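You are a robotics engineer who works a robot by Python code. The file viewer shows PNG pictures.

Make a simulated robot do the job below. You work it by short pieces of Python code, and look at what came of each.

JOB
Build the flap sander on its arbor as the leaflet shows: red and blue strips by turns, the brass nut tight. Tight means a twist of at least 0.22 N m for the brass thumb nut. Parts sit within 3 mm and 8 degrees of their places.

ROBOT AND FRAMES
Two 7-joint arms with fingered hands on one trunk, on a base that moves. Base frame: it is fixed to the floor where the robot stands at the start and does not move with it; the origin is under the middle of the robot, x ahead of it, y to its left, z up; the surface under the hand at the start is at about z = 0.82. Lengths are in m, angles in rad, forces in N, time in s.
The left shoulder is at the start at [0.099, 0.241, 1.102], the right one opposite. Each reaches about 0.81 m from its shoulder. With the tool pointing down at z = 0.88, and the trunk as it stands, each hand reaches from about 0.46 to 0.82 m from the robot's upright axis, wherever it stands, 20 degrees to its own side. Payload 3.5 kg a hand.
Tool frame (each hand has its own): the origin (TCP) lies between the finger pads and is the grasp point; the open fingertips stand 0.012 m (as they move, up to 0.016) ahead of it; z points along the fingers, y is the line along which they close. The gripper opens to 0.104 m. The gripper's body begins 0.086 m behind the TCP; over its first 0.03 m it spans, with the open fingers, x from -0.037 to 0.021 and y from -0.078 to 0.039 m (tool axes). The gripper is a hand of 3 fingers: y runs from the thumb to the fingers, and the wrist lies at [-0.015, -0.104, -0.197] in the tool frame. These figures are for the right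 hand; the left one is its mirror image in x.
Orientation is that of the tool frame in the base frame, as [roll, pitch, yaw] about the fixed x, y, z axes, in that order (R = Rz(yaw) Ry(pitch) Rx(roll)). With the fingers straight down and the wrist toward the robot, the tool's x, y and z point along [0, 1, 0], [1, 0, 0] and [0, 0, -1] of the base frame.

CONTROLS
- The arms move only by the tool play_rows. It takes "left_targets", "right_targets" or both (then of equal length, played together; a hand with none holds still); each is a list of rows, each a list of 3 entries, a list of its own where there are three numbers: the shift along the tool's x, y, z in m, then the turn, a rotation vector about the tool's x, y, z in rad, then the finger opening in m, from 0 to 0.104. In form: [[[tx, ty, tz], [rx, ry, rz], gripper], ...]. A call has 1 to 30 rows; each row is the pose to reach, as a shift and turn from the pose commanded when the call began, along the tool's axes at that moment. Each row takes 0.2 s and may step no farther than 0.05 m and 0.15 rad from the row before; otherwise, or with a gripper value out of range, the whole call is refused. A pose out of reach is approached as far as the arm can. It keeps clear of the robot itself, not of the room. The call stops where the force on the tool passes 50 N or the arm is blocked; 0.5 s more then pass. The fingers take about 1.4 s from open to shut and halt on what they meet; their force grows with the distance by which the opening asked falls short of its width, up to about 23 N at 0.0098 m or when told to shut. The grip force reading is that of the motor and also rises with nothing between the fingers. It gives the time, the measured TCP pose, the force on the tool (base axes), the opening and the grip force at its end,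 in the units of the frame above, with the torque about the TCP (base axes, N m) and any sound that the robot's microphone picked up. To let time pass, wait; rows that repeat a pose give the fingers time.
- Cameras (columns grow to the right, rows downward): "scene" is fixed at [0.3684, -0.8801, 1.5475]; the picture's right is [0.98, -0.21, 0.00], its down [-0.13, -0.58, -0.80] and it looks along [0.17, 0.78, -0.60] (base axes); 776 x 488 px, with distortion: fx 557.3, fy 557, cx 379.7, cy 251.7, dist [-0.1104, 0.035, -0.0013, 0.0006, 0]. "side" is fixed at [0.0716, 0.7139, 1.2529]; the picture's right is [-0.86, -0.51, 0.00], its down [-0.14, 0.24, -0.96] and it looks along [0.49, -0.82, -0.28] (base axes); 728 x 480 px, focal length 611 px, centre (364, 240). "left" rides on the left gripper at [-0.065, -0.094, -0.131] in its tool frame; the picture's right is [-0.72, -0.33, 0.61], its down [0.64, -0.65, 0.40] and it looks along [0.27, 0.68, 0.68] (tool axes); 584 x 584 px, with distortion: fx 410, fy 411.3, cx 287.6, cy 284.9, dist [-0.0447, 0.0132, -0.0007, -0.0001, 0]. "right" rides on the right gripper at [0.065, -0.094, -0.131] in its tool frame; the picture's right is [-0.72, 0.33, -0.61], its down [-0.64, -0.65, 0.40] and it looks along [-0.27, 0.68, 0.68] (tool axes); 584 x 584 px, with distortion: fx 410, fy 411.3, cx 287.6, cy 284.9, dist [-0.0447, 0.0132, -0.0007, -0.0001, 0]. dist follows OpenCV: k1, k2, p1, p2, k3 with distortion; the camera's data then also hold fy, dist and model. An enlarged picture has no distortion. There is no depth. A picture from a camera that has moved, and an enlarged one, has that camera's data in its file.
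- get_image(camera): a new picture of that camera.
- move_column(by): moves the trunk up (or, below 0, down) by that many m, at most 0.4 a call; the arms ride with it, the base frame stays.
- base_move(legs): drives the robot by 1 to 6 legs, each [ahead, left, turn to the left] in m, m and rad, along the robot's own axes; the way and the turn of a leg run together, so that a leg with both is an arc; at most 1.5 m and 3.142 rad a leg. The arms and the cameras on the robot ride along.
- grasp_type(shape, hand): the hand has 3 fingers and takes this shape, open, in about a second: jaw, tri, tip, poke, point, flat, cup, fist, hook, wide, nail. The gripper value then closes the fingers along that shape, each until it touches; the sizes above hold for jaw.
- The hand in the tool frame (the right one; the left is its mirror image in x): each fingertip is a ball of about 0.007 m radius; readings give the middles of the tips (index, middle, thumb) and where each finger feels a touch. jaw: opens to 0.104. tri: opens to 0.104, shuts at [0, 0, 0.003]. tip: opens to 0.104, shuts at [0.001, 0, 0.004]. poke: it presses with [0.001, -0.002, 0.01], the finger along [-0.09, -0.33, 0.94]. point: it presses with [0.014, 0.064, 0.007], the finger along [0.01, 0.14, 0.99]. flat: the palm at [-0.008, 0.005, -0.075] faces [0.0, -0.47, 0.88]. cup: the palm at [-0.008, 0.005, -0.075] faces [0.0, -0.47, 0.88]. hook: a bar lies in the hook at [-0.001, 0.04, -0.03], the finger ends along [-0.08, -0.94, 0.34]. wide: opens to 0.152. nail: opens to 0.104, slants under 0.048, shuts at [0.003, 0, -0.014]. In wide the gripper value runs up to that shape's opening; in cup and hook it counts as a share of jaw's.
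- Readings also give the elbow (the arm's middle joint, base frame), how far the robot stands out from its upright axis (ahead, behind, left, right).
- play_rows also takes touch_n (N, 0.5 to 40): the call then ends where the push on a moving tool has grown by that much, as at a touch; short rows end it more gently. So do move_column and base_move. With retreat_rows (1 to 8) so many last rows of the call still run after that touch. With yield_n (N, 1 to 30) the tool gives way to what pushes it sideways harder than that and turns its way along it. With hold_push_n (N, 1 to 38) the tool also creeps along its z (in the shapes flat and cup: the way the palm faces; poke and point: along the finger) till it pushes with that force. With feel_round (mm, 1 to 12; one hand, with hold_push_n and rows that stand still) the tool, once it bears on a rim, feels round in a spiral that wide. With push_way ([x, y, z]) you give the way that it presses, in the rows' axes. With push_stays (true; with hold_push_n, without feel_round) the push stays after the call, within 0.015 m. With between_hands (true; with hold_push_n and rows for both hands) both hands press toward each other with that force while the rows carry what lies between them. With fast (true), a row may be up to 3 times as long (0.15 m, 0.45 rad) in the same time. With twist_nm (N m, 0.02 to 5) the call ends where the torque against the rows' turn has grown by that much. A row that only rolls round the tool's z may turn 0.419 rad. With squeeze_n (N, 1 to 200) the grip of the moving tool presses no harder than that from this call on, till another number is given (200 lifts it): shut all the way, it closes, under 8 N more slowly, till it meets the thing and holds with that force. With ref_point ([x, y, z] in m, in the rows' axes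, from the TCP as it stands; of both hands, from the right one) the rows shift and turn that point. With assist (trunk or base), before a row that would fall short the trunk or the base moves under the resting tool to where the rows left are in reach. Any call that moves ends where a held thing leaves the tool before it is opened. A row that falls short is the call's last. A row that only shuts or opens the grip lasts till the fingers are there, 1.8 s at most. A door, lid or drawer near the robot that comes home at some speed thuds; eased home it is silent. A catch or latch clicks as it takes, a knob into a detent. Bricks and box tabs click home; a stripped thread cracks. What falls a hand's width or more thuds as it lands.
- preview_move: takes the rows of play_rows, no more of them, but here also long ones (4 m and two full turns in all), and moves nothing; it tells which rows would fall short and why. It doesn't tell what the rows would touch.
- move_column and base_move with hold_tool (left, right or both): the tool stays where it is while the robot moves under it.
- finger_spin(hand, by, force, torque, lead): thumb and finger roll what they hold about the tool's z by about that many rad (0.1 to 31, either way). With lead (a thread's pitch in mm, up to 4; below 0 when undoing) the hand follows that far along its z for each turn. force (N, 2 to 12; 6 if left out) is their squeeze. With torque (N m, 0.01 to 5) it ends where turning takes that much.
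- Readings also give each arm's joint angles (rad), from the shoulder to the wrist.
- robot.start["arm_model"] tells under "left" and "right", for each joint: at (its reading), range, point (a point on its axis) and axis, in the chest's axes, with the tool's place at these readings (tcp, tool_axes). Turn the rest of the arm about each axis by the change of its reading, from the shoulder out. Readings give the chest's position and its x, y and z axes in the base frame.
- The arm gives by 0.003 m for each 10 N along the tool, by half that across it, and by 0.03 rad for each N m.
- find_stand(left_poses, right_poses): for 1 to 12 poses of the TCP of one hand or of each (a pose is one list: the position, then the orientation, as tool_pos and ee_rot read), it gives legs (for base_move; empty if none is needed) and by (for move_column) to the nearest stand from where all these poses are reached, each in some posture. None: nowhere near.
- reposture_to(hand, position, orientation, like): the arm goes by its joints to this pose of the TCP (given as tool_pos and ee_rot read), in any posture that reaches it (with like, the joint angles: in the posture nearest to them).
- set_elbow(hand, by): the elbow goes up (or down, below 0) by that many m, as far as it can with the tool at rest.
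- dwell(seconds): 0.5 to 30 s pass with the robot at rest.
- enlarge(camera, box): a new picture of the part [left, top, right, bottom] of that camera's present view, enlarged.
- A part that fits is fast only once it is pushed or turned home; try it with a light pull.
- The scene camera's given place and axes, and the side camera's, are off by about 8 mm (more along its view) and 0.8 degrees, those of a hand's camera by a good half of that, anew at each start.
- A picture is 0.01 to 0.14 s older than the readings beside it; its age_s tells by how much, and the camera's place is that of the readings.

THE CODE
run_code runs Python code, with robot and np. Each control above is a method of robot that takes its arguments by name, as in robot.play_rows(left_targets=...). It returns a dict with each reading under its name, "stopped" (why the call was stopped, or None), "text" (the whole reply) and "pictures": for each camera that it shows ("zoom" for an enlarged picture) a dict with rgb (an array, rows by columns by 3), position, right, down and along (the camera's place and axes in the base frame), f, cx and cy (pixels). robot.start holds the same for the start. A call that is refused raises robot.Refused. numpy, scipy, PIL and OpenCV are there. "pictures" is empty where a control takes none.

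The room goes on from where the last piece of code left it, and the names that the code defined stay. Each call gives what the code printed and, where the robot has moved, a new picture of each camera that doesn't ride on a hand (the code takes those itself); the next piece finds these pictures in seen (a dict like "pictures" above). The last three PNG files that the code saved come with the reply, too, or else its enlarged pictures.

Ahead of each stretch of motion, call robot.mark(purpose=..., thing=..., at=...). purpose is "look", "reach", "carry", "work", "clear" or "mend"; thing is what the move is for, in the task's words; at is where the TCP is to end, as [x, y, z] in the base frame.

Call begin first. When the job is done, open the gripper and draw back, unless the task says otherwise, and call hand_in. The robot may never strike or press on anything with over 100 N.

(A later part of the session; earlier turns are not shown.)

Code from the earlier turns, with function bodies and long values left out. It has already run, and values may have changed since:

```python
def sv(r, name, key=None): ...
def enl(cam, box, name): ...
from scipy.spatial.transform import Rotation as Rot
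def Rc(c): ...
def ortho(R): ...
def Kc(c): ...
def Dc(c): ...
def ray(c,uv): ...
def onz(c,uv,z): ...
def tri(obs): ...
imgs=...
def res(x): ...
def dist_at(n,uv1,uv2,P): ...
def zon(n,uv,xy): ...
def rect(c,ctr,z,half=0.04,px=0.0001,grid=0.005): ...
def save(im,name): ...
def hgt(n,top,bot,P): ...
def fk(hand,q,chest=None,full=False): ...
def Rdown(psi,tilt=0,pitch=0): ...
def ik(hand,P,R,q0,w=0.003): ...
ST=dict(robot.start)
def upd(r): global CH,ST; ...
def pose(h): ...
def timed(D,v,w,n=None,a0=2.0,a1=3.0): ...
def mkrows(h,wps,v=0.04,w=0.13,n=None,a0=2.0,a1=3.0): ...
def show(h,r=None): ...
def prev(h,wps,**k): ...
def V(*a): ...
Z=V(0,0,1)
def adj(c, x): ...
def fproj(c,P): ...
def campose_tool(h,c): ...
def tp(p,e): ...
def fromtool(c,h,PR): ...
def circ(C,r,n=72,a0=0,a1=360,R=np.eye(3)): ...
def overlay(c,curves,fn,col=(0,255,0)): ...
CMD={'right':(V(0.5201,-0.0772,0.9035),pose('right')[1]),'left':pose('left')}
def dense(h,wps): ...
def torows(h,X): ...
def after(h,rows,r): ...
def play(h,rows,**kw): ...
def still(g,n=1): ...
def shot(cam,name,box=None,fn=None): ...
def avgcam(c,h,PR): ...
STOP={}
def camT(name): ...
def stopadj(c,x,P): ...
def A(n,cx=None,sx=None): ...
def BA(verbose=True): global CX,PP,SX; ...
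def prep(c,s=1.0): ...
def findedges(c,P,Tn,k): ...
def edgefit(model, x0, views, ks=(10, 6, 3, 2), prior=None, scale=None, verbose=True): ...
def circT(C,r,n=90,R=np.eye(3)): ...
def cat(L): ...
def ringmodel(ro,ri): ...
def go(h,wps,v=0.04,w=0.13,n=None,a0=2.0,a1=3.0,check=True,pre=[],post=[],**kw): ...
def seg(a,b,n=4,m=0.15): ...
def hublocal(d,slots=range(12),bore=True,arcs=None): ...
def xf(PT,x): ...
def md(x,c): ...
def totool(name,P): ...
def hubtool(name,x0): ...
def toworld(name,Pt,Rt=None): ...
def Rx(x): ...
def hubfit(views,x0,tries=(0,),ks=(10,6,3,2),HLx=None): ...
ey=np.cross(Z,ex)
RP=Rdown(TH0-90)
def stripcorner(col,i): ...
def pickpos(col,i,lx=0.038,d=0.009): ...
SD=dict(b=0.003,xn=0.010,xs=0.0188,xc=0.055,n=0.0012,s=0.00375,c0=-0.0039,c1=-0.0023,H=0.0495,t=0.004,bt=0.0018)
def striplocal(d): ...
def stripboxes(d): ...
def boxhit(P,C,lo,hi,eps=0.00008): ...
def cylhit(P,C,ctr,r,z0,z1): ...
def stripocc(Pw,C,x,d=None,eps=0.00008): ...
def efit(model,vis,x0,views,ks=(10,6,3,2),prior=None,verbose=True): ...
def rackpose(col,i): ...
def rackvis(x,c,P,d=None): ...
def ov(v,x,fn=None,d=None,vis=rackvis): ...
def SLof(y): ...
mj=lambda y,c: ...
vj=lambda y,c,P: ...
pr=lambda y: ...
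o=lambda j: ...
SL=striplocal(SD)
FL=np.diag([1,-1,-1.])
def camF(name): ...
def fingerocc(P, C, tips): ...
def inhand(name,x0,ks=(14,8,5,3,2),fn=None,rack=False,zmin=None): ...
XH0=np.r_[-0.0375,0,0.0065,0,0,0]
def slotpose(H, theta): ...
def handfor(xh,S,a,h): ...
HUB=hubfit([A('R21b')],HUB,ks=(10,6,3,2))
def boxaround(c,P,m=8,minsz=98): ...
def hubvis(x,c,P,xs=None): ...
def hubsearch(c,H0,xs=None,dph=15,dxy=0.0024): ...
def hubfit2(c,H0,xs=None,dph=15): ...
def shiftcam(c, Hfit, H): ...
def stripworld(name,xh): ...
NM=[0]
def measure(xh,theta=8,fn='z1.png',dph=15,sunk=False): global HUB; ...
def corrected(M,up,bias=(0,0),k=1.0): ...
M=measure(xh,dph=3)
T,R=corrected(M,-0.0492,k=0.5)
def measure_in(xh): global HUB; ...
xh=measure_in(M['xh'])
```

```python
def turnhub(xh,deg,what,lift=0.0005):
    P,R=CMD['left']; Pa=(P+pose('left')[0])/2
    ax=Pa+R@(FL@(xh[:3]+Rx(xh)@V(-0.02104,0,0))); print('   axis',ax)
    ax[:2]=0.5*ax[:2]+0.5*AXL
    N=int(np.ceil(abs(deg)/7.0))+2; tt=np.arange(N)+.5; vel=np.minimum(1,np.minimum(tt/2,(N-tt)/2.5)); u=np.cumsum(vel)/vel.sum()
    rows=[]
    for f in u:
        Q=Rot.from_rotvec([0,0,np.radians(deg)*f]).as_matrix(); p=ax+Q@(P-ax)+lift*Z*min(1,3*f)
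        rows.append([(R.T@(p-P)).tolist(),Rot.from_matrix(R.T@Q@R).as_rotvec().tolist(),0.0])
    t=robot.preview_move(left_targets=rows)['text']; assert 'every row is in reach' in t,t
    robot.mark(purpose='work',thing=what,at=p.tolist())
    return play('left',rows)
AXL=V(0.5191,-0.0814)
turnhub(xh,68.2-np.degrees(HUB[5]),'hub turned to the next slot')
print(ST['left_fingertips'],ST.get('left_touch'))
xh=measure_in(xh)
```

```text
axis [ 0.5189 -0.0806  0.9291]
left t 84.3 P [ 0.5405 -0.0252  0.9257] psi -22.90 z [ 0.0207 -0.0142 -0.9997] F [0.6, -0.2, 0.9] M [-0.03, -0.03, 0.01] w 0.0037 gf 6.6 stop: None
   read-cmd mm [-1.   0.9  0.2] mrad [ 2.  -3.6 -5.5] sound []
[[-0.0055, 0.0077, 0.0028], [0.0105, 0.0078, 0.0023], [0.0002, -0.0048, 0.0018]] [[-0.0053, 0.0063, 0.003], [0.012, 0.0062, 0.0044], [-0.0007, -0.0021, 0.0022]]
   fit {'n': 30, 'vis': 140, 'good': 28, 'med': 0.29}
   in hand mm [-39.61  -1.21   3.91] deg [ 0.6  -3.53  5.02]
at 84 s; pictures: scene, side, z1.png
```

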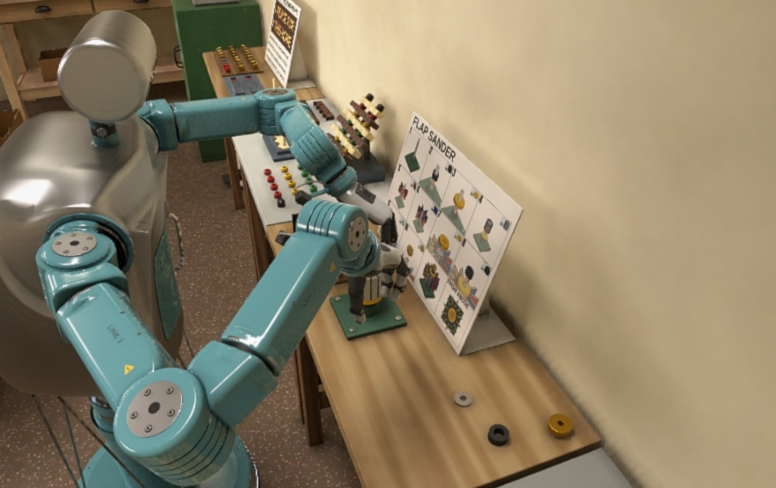

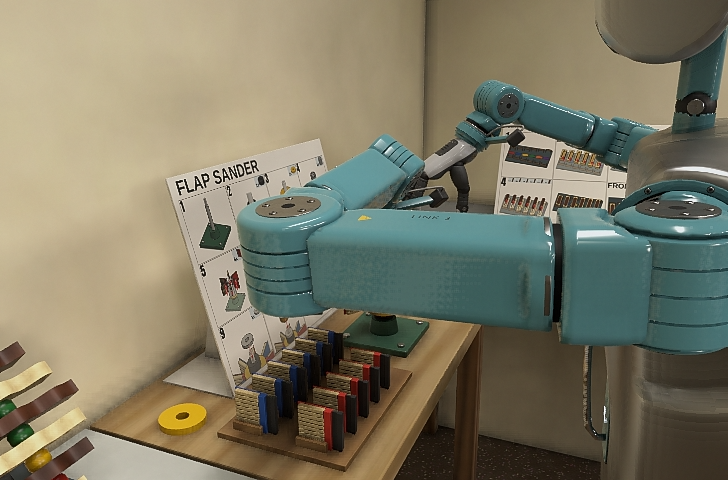

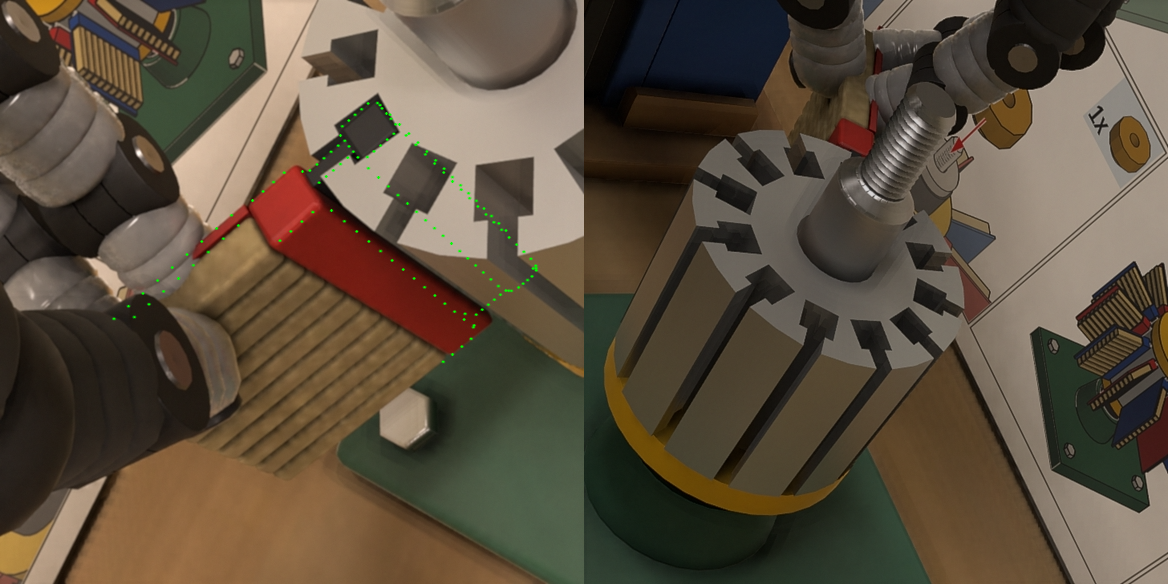

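```python
def release(what,g=0.016):
    P,R=CMD['left']; robot.mark(purpose='clear',thing=what,at=(P+0.03*Z).tolist())
    play('left',still(g)); print('  ',ST['left_fingertips'],ST.get('left_touch'))
def topick(col,i,lx=0.038,d=0.0095,g=0.017,up=0.04):
    T=pickpos(col,i,lx,d)-0.0003*ey; P,R=CMD['left']
    robot.mark(purpose='reach',thing='%s strip %d'%(col,i+1),at=T.tolist())
    mid=(P+T)/2; mid[2]=0.965
    Rm=Rot.from_rotvec(0.6*Rot.from_matrix(RP@R.T).as_rotvec()).as_matrix()@R
    go('left',[(P+up*Z,R),(mid,Rm,g),(T+0.06*Z,RP),(T+0.025*Z,RP),(T,RP)],v=0.03,a0=2,a1=5)
    print('  ',ST['left_fingertips'],ST.get('left_touch'))
release('red strip 1')
topick('red',1)
shot('left','L30b',[230,250,430,450],'z2.png'); shot('right','R30',[95,55,275,235],'z3.png'); STOP['R30']=('r',67.3)
x,_=inhand('L30b',XH0,fn='z2.png',rack=True)
HUB=hubfit2(A('R30'),np.r_[HUB[:5],np.radians(8)]); print(HUB,np.degrees(HUB[5]))
```

```text
left t 85.6 P [ 0.5405 -0.0252  0.9252] psi -22.27 z [ 0.0205 -0.0149 -0.9997] F [-0.3, 0.3, -0.3] M [0.0, 0.02, -0.01] w 0.015 gf 0.2 stop: None
   read-cmd mm [-1.   0.9 -0.3] mrad [ 1.1 -3.2  5.5] sound []
   [[-0.0062, 0.0138, 0.0039], [0.0104, 0.0148, 0.0033], [-0.0004, -0.0158, 0.0039]] None
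left t 88.7 P [0.4652 0.0763 0.8723] psi -81.75 z [-0.0015  0.0034 -1.    ] F [0.2, 0.0, -0.6] M [0.02, 0.02, -0.03] w 0.0156 gf 0.0 stop: None
   read-cmd mm [-0.4 -0.  -0.4] mrad [3.4 1.5 0. ] sound []
   [[-0.0059, 0.0149, 0.0039], [0.0104, 0.0148, 0.0033], [-0.0004, -0.0158, 0.0039]] None
   fit {'n': 73, 'vis': 136, 'good': 71, 'med': 0.12}
   in hand mm [-37.7    0.89   6.14] deg [-0.86 -0.3   0.61]
   fit {'n': 270, 'vis': 302, 'good': 270, 'med': 0.11}
[ 0.5195 -0.0806  0.9288 -0.0002 -0.0001  0.0656] 3.7589630316441536
at 89 s; pictures: scene, side, z3.png, z2.png
```

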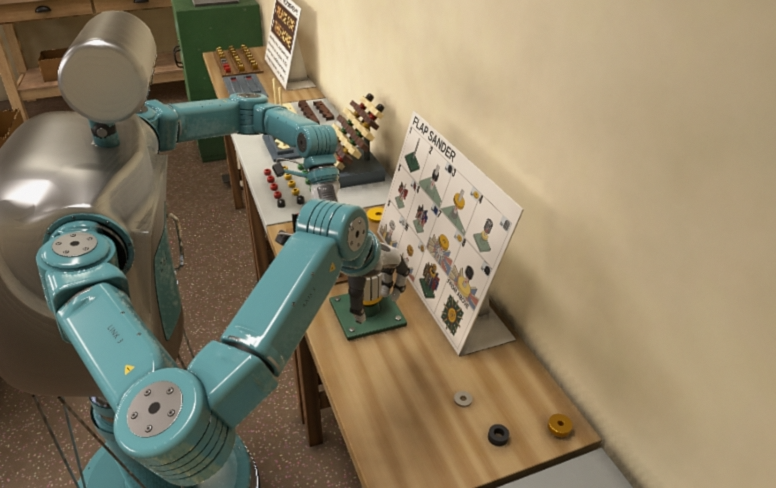

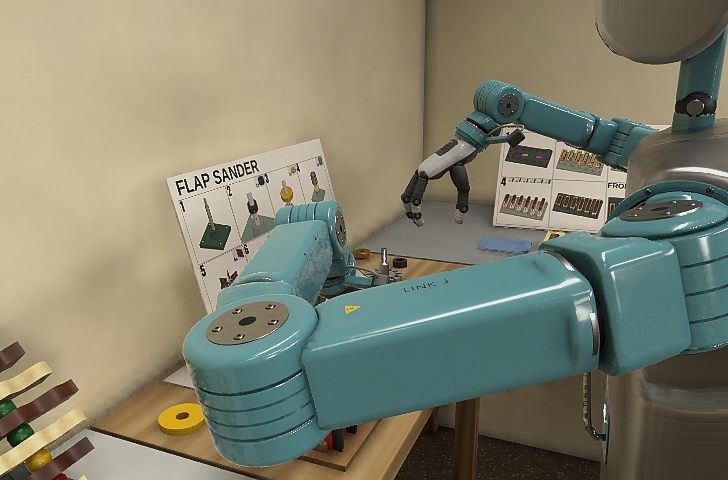

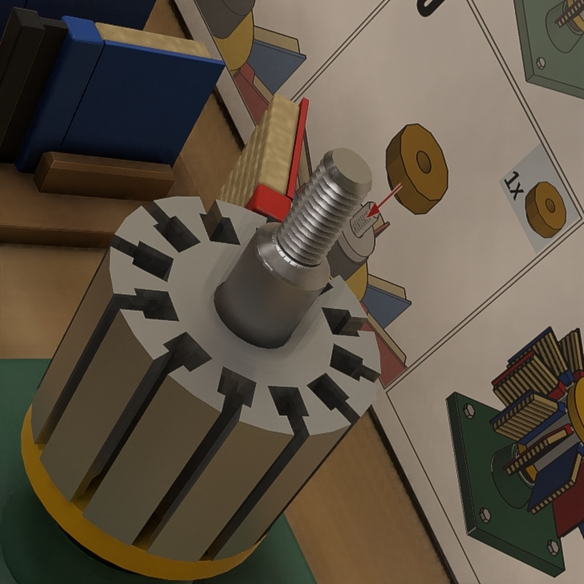

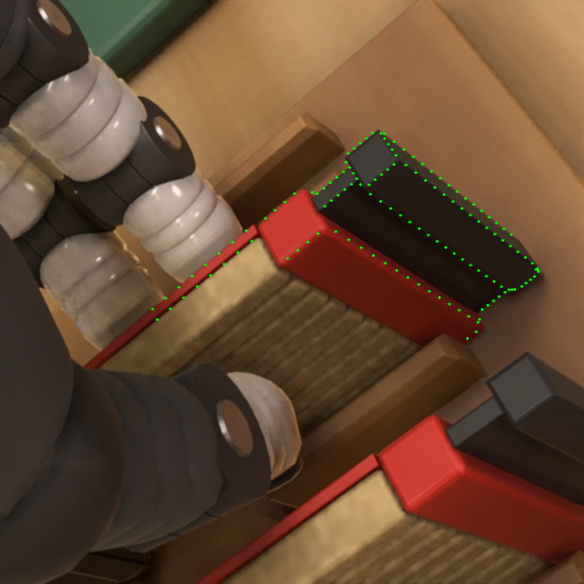

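```python
OFFL=V(0.0013,0.0016,-0.0003)
def pinch(x,sq=6):
    dy=np.clip(x[1]+0.0002+0.038*x[5]*0,-0.002,0.002)
    rows=[[[0,-dy,0],[0,0,0],0.0]]*4
    play('left',rows,squeeze_n=sq); print('  ',ST['left_fingertips'],ST.get('left_touch'))
    assert ST['left_gripper_force']>0.5*sq, 'no grip'
def carry(col,i,xp,theta=8,h=0.0045):
    NM[0]+=1; n='G%d'%NM[0]; shot('left',n,[230,250,430,450])
    x0=xp.copy(); x0[1]=-0.0006; x0[3:]=np.radians([0.5,-0.3,1.0]); xg,_=inhand(n,x0,rack=True)
    xt=xg.copy(); xt[1]=0.5*(xg[1]-0.0006); xt[2]-=0.0006; xt[3:]=0.5*(xg[3:]+np.radians([1.0,-1.2,1.0]))
    a,S=slotpose(HUB,theta); T,R=handfor(xt,S,a,h); T=T-OFFL
    robot.mark(purpose='carry',thing='%s strip %d'%(col,i+1),at=(T-0.054*Z).tolist())
    P,Rp=CMD['left']
    via=V(0.572,max(0.02,0.35*P[1]),1.0)
    go('left',[(P+0.04*Z,Rp),(V(P[0]+0.2*(via[0]-P[0]),P[1]-0.1*(P[1]-via[1]),0.985),Rp),(via,R),(T+0.016*Z+0.004*ey,R),(T,R)],v=0.032,a0=3,a1=6)
    print('  ',ST['left_fingertips'],ST.get('left_touch'))
    return xt
pinch(x); xh=carry('red',1,x)
M=measure(xh,dph=3); print('Pt-cmd',M['Pt']-CMD['left'][0])
```

```text
left t 90.0 P [0.4645 0.0774 0.873 ] psi -81.75 z [-0.0015  0.0034 -1.    ] F [0.6, -0.6, 0.1] M [-0.02, -0.02, -0.01] w 0.0032 gf 6.0 stop: None
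   read-cmd mm [-0.9  0.   0.3] mrad [3.4 1.5 0. ] sound []
   [[-0.0059, 0.01, 0.0043], [0.011, 0.0099, 0.0041], [0.0, -0.01, 0.0026]] [[-0.0073, 0.004, 0.0041], [0.0113, 0.0035, 0.0053], [0.0002, -0.0037, 0.0027]]
   fit {'n': 89, 'vis': 136, 'good': 84, 'med': 0.14}
   in hand mm [-38.17  -1.76   6.27] deg [-0.89 -0.07  3.46]
left t 93.4 P [ 0.5772 -0.0784  0.9781] psi -88.51 z [-0.011   0.0013 -0.9999] F [0.6, 0.5, 0.3] M [0.0, 0.0, -0.03] w 0.0033 gf 5.6 stop: None
   read-cmd mm [-0.1  0.3  1. ] mrad [ 2.6 -0.  -0.7] sound []
   [[-0.0054, 0.0097, 0.0036], [0.0109, 0.0079, 0.0048], [0.0, -0.01, 0.0026]] [[-0.006, 0.0036, 0.004], [0.0112, 0.0031, 0.0047], [0.0005, -0.0055, 0.0033]]
   fit {'n': 63, 'vis': 138, 'good': 63, 'med': 0.36}
   in hand mm [-37.31  -2.74   5.26] deg [-0.52  0.58  4.41]
   fit {'n': 273, 'vis': 289, 'good': 273, 'med': 0.06}
   fit {'n': 170, 'vis': 284, 'good': 170, 'med': 0.31}
   hub R [519.65 -80.62 928.69] [-0.03  0.01  3.73]  L [518.15 -82.17 929.22] [ 0.06 -0.01  3.82]
   fit {'n': 149, 'vis': 316, 'good': 138, 'med': 0.24}
   mono tip-slot (radial,tang,up) mm [-0.79 -2.12  5.01] rot deg [-0.36  1.23  2.05]
   stereo tip-slot (radial,tang,up) mm [-1.09 -1.55  5.62] rot deg [-0.36  1.52  1.57]
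Pt-cmd [0.0009 0.0013 0.0005]
at 93 s; pictures: scene, side, z1.png
```

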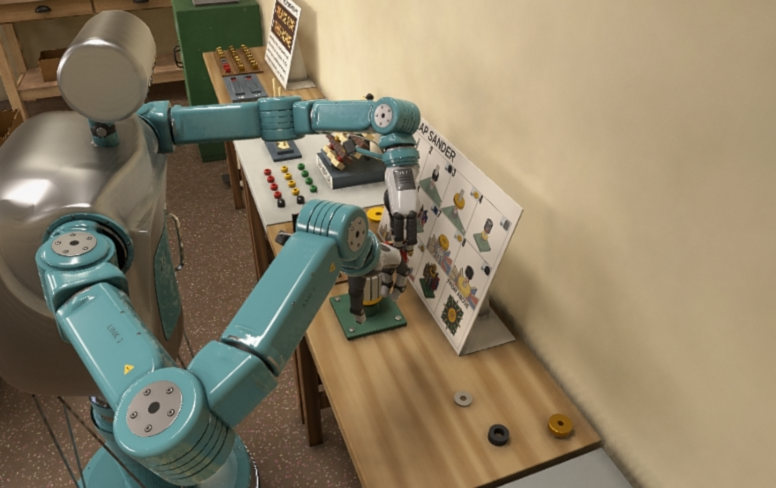

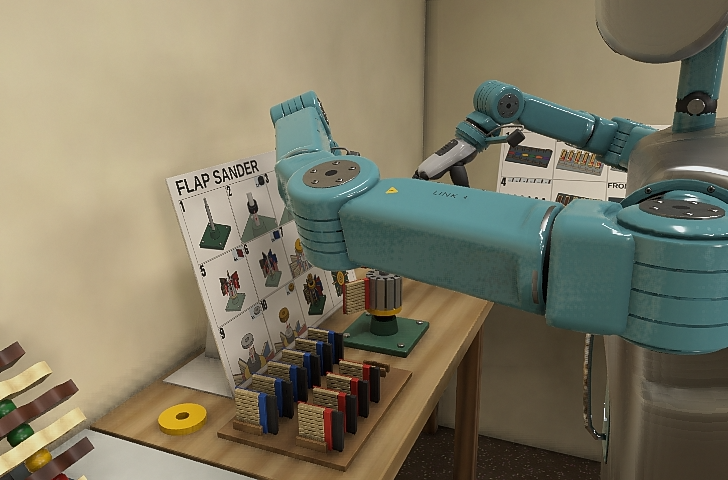

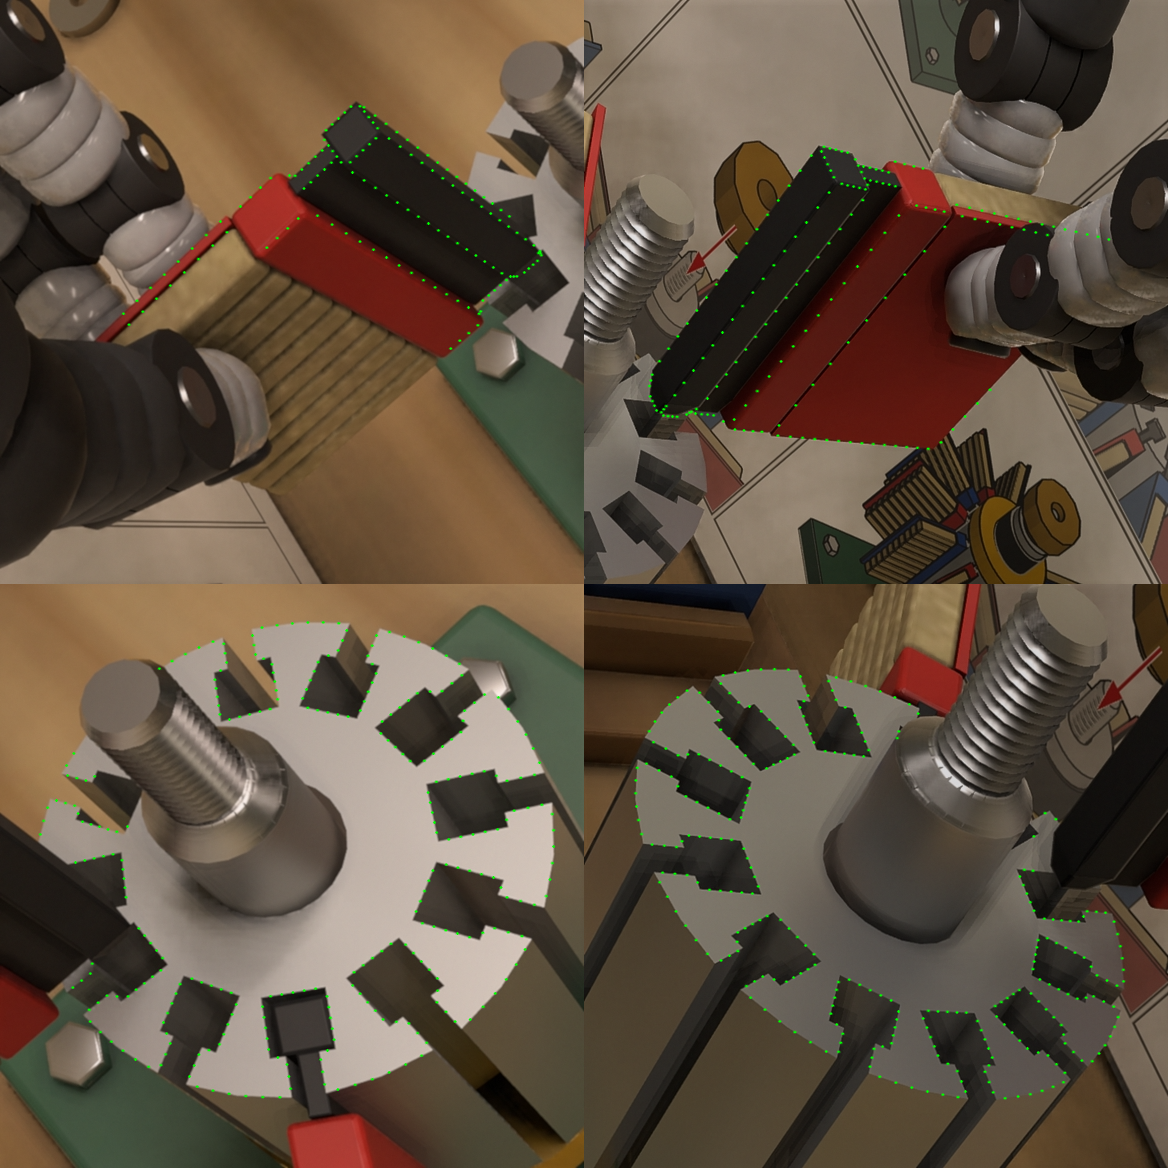

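```python
def tiprel(M):
    x=M['x']; Rs=Rot.from_rotvec([0,0,M['a']]).as_matrix(); tip=x[:3]-SD['H']*Rx(x)[:,2]
    return Rs.T@(tip-M['S'])*1000,np.degrees(Rot.from_matrix(Rs.T@Rx(x)).as_rotvec())
def start(M,what):
    T,R=corrected(M,0.0025,k=0.8)
    robot.mark(purpose='work',thing=what+' into its slot',at=(T-0.052*Z).tolist())
    go('left',[(T,R),(T-0.001*Z,R),(T-0.013*Z,R)],v=0.004,w=0.02,a0=0.5,a1=1,check=False,touch_n=3)
    return measure(M['xh'],dph=4)
def home(M,depth=0.0485):
    t,r=tiprel(M); assert t[2]<-7 and np.abs(r[:2]).max()<3 and np.abs(t[:2]).max()<1.2, (t,r)
    T,R=corrected(M,-depth,k=0.5); L=CMD['left'][0][2]-T[2]
    go('left',[(T+0.8*L*Z,R),(T+0.4*L*Z,R),(T,R)],v=0.005,w=0.02,a0=0.5,a1=1,check=False,touch_n=3)
    print('  ',ST['left_fingertips'],ST.get('left_touch'))
M=start(M,'red strip 2'); home(M); xh=measure_in(M['xh'])
```

```text
left t 95.0 P [ 0.5774 -0.078   0.9613] psi -89.77 z [ 0.007   0.0056 -1.    ] F [0.2, -0.3, -0.7] M [-0.04, 0.03, 0.01] w 0.0033 gf 6.1 stop: None
   read-cmd mm [-0.   0.2 -0.4] mrad [ 0.4  2.8 -0.8] sound []
   fit {'n': 60, 'vis': 138, 'good': 60, 'med': 0.33}
   in hand mm [-37.29  -2.66   5.71] deg [0.21 1.   4.54]
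   fit {'n': 258, 'vis': 275, 'good': 258, 'med': 0.06}
   fit {'n': 185, 'vis': 280, 'good': 184, 'med': 0.31}
   hub R [519.69 -80.61 928.68] [-0.03  0.01  4.25]  L [518.04 -82.34 928.57] [0.04 0.   4.37]
   fit {'n': 112, 'vis': 238, 'good': 110, 'med': 0.2}
   mono tip-slot (radial,tang,up) mm [  0.08   0.15 -10.97] rot deg [0.57 0.69 0.43]
   stereo tip-slot (radial,tang,up) mm [  0.03   0.28 -10.61] rot deg [0.39 0.72 0.46]
left t 97.1 P [ 0.5778 -0.0778  0.9245] psi -89.65 z [ 0.012   0.0037 -0.9999] F [-1.2, -0.2, 0.3] M [0.01, 0.02, -0.02] w 0.0033 gf 5.9 stop: None
   read-cmd mm [0.7 0.7 0.4] mrad [1.4 4.3 5.2] sound []
   [[-0.0054, 0.0097, 0.0036], [0.0109, 0.0079, 0.0048], [0.0, -0.01, 0.0026]] [[-0.0061, 0.0039, 0.0042], [0.0106, 0.0026, 0.0042], [0.0001, -0.0042, 0.0026]]
   fit {'n': 46, 'vis': 138, 'good': 44, 'med': 0.27}
   in hand mm [-37.99  -3.78   5.14] deg [ 0.66 -0.26  5.72]
at 97 s; pictures: scene, side, z1.png
```

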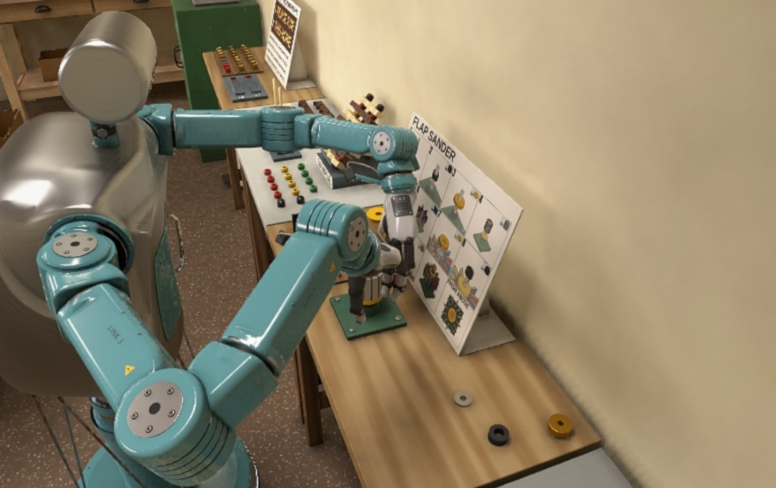

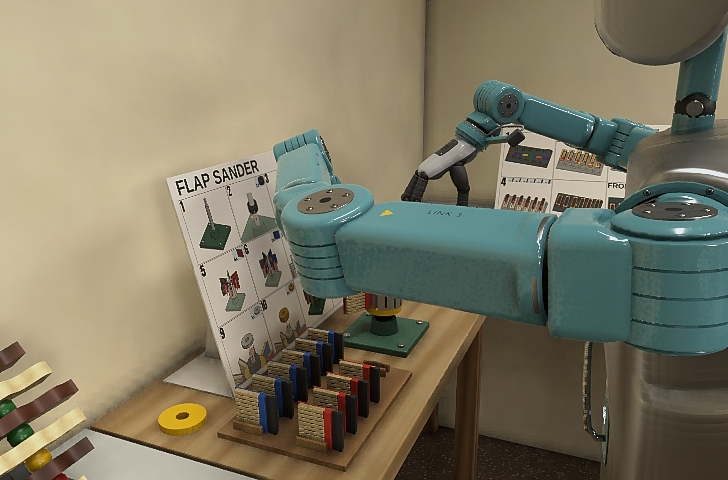

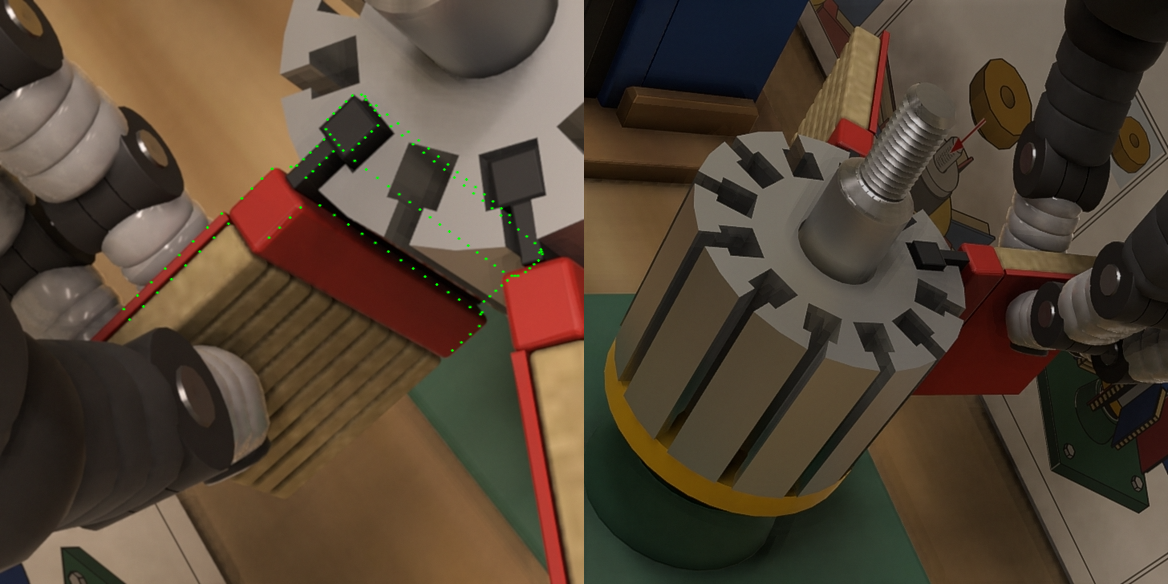

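```python
def nextpick(col,i,**k):
    global HUB
    topick(col,i,**k)
    NM[0]+=1; n='P%d'%NM[0]
    shot('left',n+'l',[230,250,430,450]); shot('right',n+'r',[105,85,245,225]); STOP[n+'r']=('r',67.3); shot('right',n+'w',[40,20,320,300]); STOP[n+'w']=('r',67.3)
    x0=np.r_[-k.get('lx',0.038),0.0005,k.get('d',0.0095)-0.0033,0,0,0]
    x,im=inhand(n+'l',x0,rack=True)
    HUB=hubfit2(A(n+'r'),np.r_[HUB[:3],0,0,np.radians(8)]); HUB[3:5]=0; print('   hub',HUB[:3],np.degrees(HUB[5]))
    save(np.hstack([im,imgs[n+'w'][1]['rgb']]),'z2.png'); return x
turnhub(xh,72-np.degrees(HUB[5]),'hub turned to the next slot',lift=0)
print(ST['left_fingertips'],ST.get('left_touch'))
xh=measure_in(xh)
release('red strip 2')
shot('left','L40',[260,220,460,420],'z3.png')
x=nextpick('red',2)
```

```text
axis [ 0.5185 -0.0841  0.9283]
left t 99.8 P [ 0.5378 -0.0258  0.9242] psi -22.16 z [ 0.0034  0.0126 -0.9999] F [-0.2, -0.5, -0.3] M [0.02, -0.05, -0.01] w 0.0016 gf 6.0 stop: None
   read-cmd mm [0.9 1.3 0.1] mrad [-3.3  0.7  0.6] sound []
[[-0.0055, 0.0067, 0.0038], [0.0097, 0.0057, 0.0038], [-0.0001, -0.0053, 0.0026]] [[-0.005, 0.0048, 0.0038], [0.0076, 0.004, 0.0077], [-0.0004, -0.0042, 0.0017]]
   fit {'n': 26, 'vis': 139, 'good': 24, 'med': 0.36}
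   in hand mm [-37.2   -4.75   3.5 ] deg [-0.49  0.96  6.11]
left t 101.1 P [ 0.5375 -0.0259  0.9241] psi -22.21 z [ 0.0001  0.0151 -0.9999] F [-0.5, 0.5, -0.4] M [-0.01, 0.0, -0.02] w 0.0163 gf 0.0 stop: None
   read-cmd mm [0.6 1.2 0. ] mrad [-0.8  4.  -0.3] sound []
   [[-0.0062, 0.0151, 0.004], [0.0116, 0.0143, 0.0039], [0.0003, -0.0147, 0.0039]] None
left t 104.2 P [0.461  0.1122 0.8715] psi -81.81 z [-0.0056 -0.0034 -1.    ] F [-0.6, -0.4, 0.3] M [-0.01, 0.03, 0.01] w 0.0151 gf 0.0 stop: None
   read-cmd mm [ 0.6 -0.5 -1.2] mrad [-3.4  5.6 -1. ] sound []
   [[-0.0062, 0.0151, 0.004], [0.0116, 0.0143, 0.0039], [0.0, -0.0159, 0.0029]] None
   fit {'n': 80, 'vis': 136, 'good': 79, 'med': 0.18}
   in hand mm [-38.37   0.93   5.7 ] deg [-0.46 -0.49  0.49]
   fit {'n': 272, 'vis': 305, 'good': 271, 'med': 0.08}
   hub [ 0.5196 -0.0809  0.9289] 7.6279623565060035
at 104 s; pictures: scene, side, z1.png, z3.png, z2.png
```

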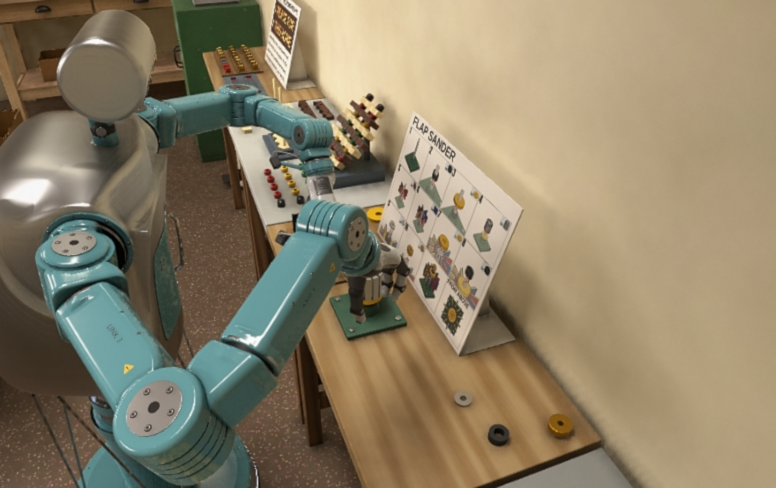

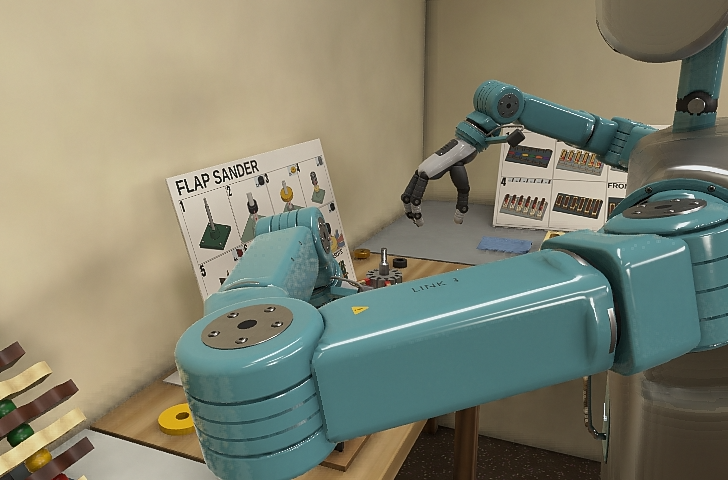

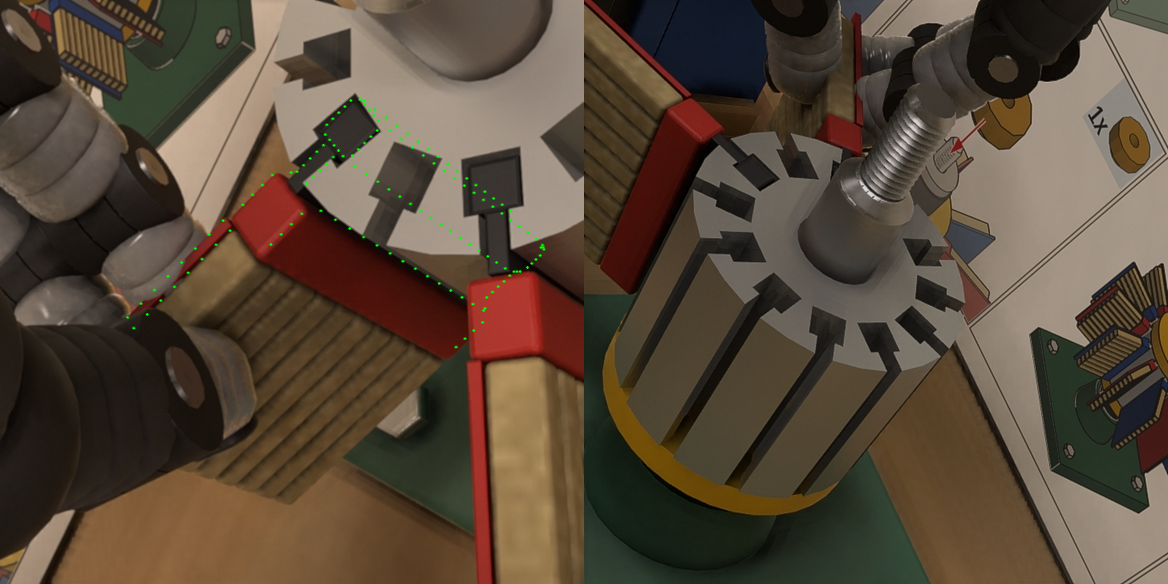

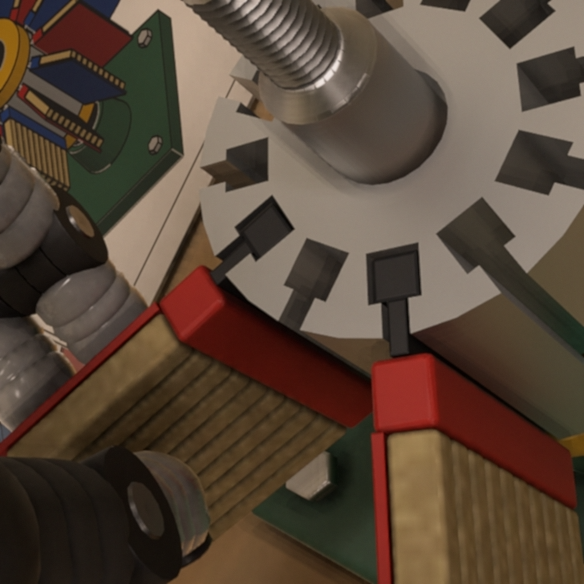

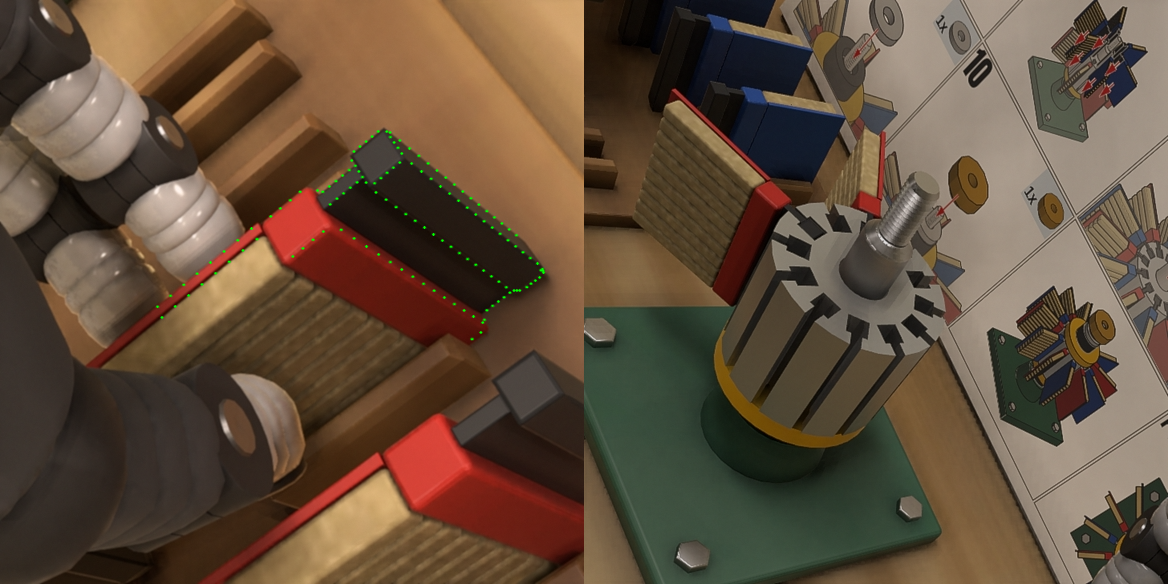

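```python
Mx=measure.__globals__['M']
print(M['n'])
cl,cr=M['cl'],M['cr']
save(np.hstack([cl['rgb'],cr['rgb']]),'z3.png')
Mkeep=M
pinch(x); xh=carry('red',2,x)
M=measure(xh,dph=3); print('Pt-cmd',M['Pt']-CMD['left'][0])
```

```text
M8
left t 105.5 P [0.4596 0.1142 0.8713] psi -81.81 z [-0.0056 -0.0034 -1.    ] F [0.0, -0.5, -1.1] M [-0.01, -0.01, 0.0] w 0.0047 gf 5.8 stop: None
   read-cmd mm [-0.6  0.3 -1.4] mrad [-3.4  5.6 -1. ] sound []
   [[-0.0059, 0.01, 0.0028], [0.0114, 0.0089, 0.0041], [0.0005, -0.0089, 0.0028]] [[-0.0057, 0.0054, 0.0029], [0.0115, 0.0035, 0.0036], [-0.0002, -0.0035, 0.0036]]
   fit {'n': 81, 'vis': 136, 'good': 80, 'med': 0.15}
   in hand mm [-37.7   -2.64   6.11] deg [ 0.81 -0.42  3.12]
left t 107.3 P [0.4921 0.0982 0.9797] psi -82.38 z [-0.0056 -0.0034 -1.    ] F [0.1, -1.0, -0.2] M [0.02, 0.01, 0.0] w 0.0 gf 6.5 stop: stopped in row 7 (left hand): the held thing left the tool; the commanded pose is now the measured one
   read-cmd mm [0. 0. 0.] mrad [0. 0. 0.] sound []
   [[-0.0058, 0.006, 0.0053], [0.0109, 0.0042, 0.0045], [0.0002, -0.0061, 0.0032]] None
   fit {'n': 10, 'vis': 138, 'good': 10, 'med': 0.15}
   in hand mm [-36.98  -2.05   5.4 ] deg [-1.02 -1.42  2.76]
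   fit {'n': 276, 'vis': 304, 'good': 275, 'med': 0.06}
   fit {'n': 192, 'vis': 303, 'good': 192, 'med': 0.2}
   hub R [520.86 -82.4  928.84] [-0.03  0.04  7.57]  L [518.62 -83.1  928.3 ] [0.08 0.04 7.71]
   fit {'n': 12, 'vis': 304, 'good': 12, 'med': 0.18}
   mono tip-slot (radial,tang,up) mm [-60.35 179.53   8.02] rot deg [-1.21 -1.08  2.67]
   stereo tip-slot (radial,tang,up) mm [-60.38 179.57   8.1 ] rot deg [-1.16 -0.71  3.35]
Pt-cmd [ 0.0014 -0.0001  0.001 ]
at 107 s; pictures: scene, side, z3.png, z1.png
```

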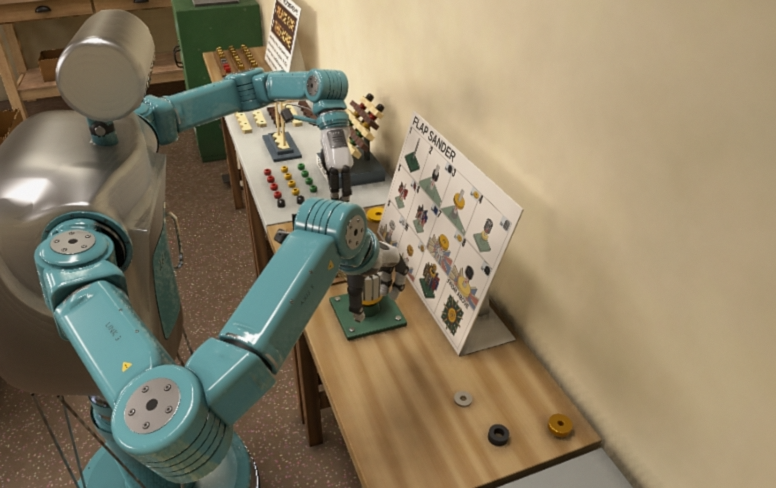

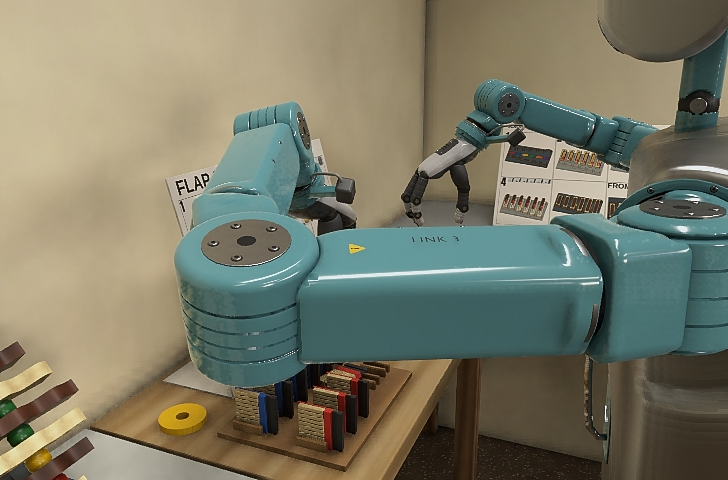

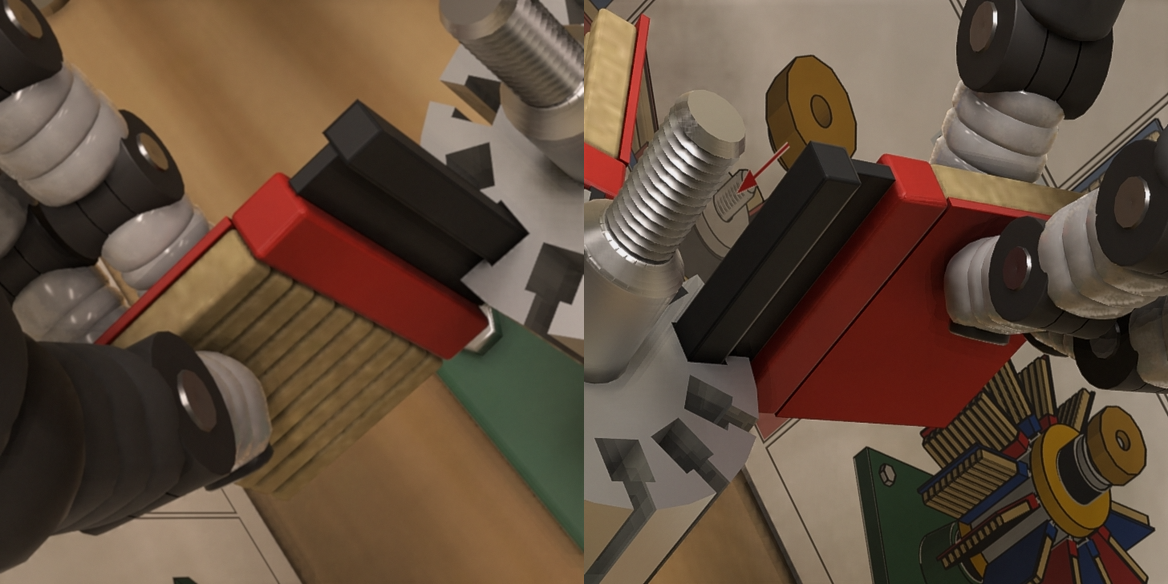

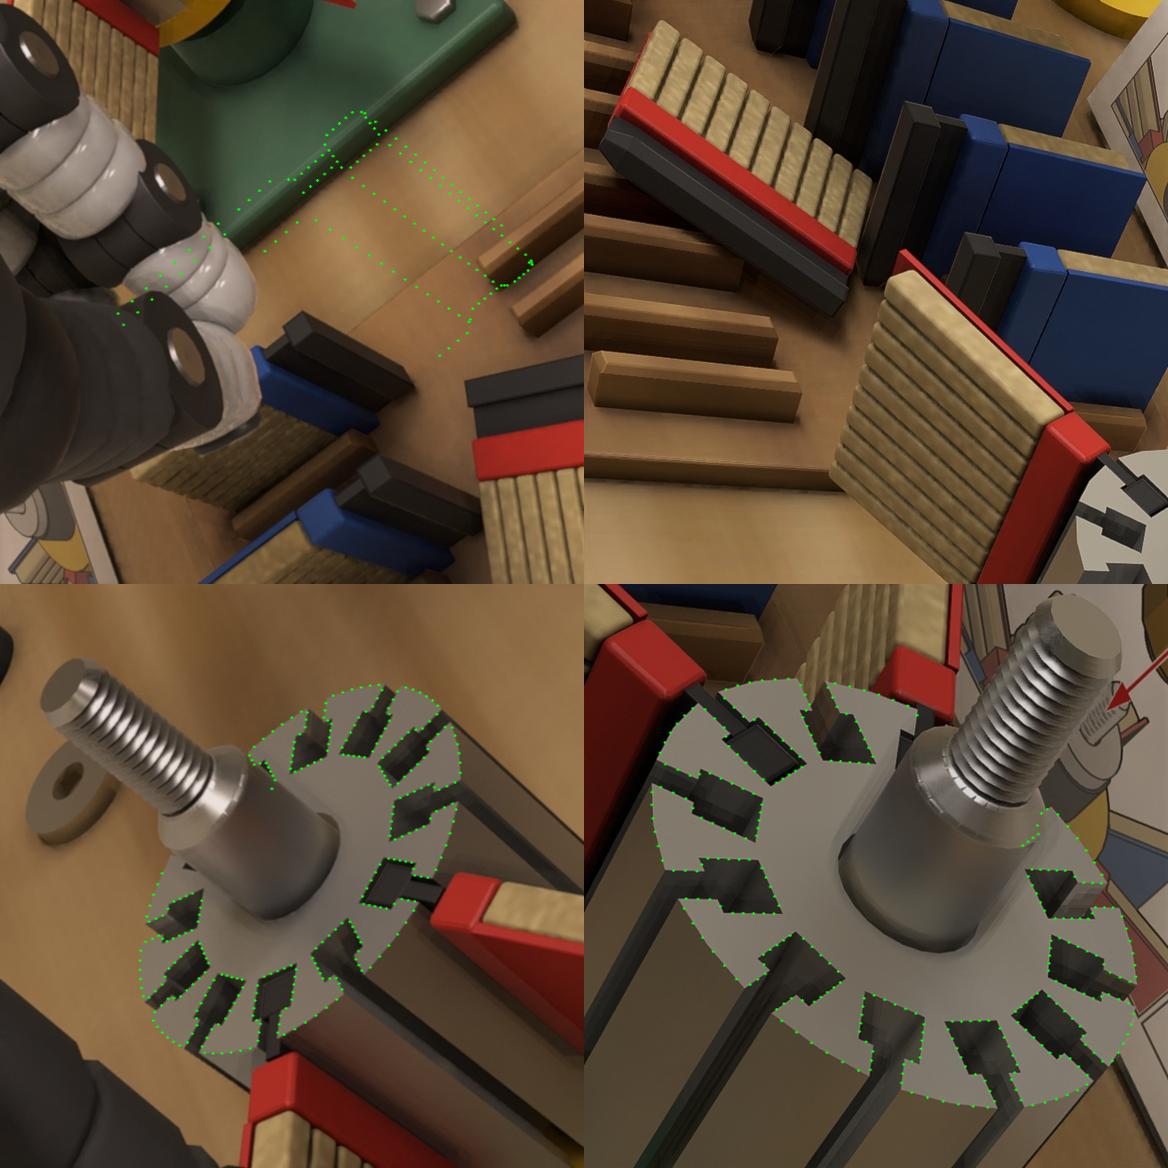

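```python
shot('left','L50',fn='z1.png'); shot('side','D50',[290,345,410,445],'z2.png'); shot('scene','S50',[270,170,390,290],'z3.png')
```

```text
at 107 s; pictures: z1.png, z2.png, z3.png
```

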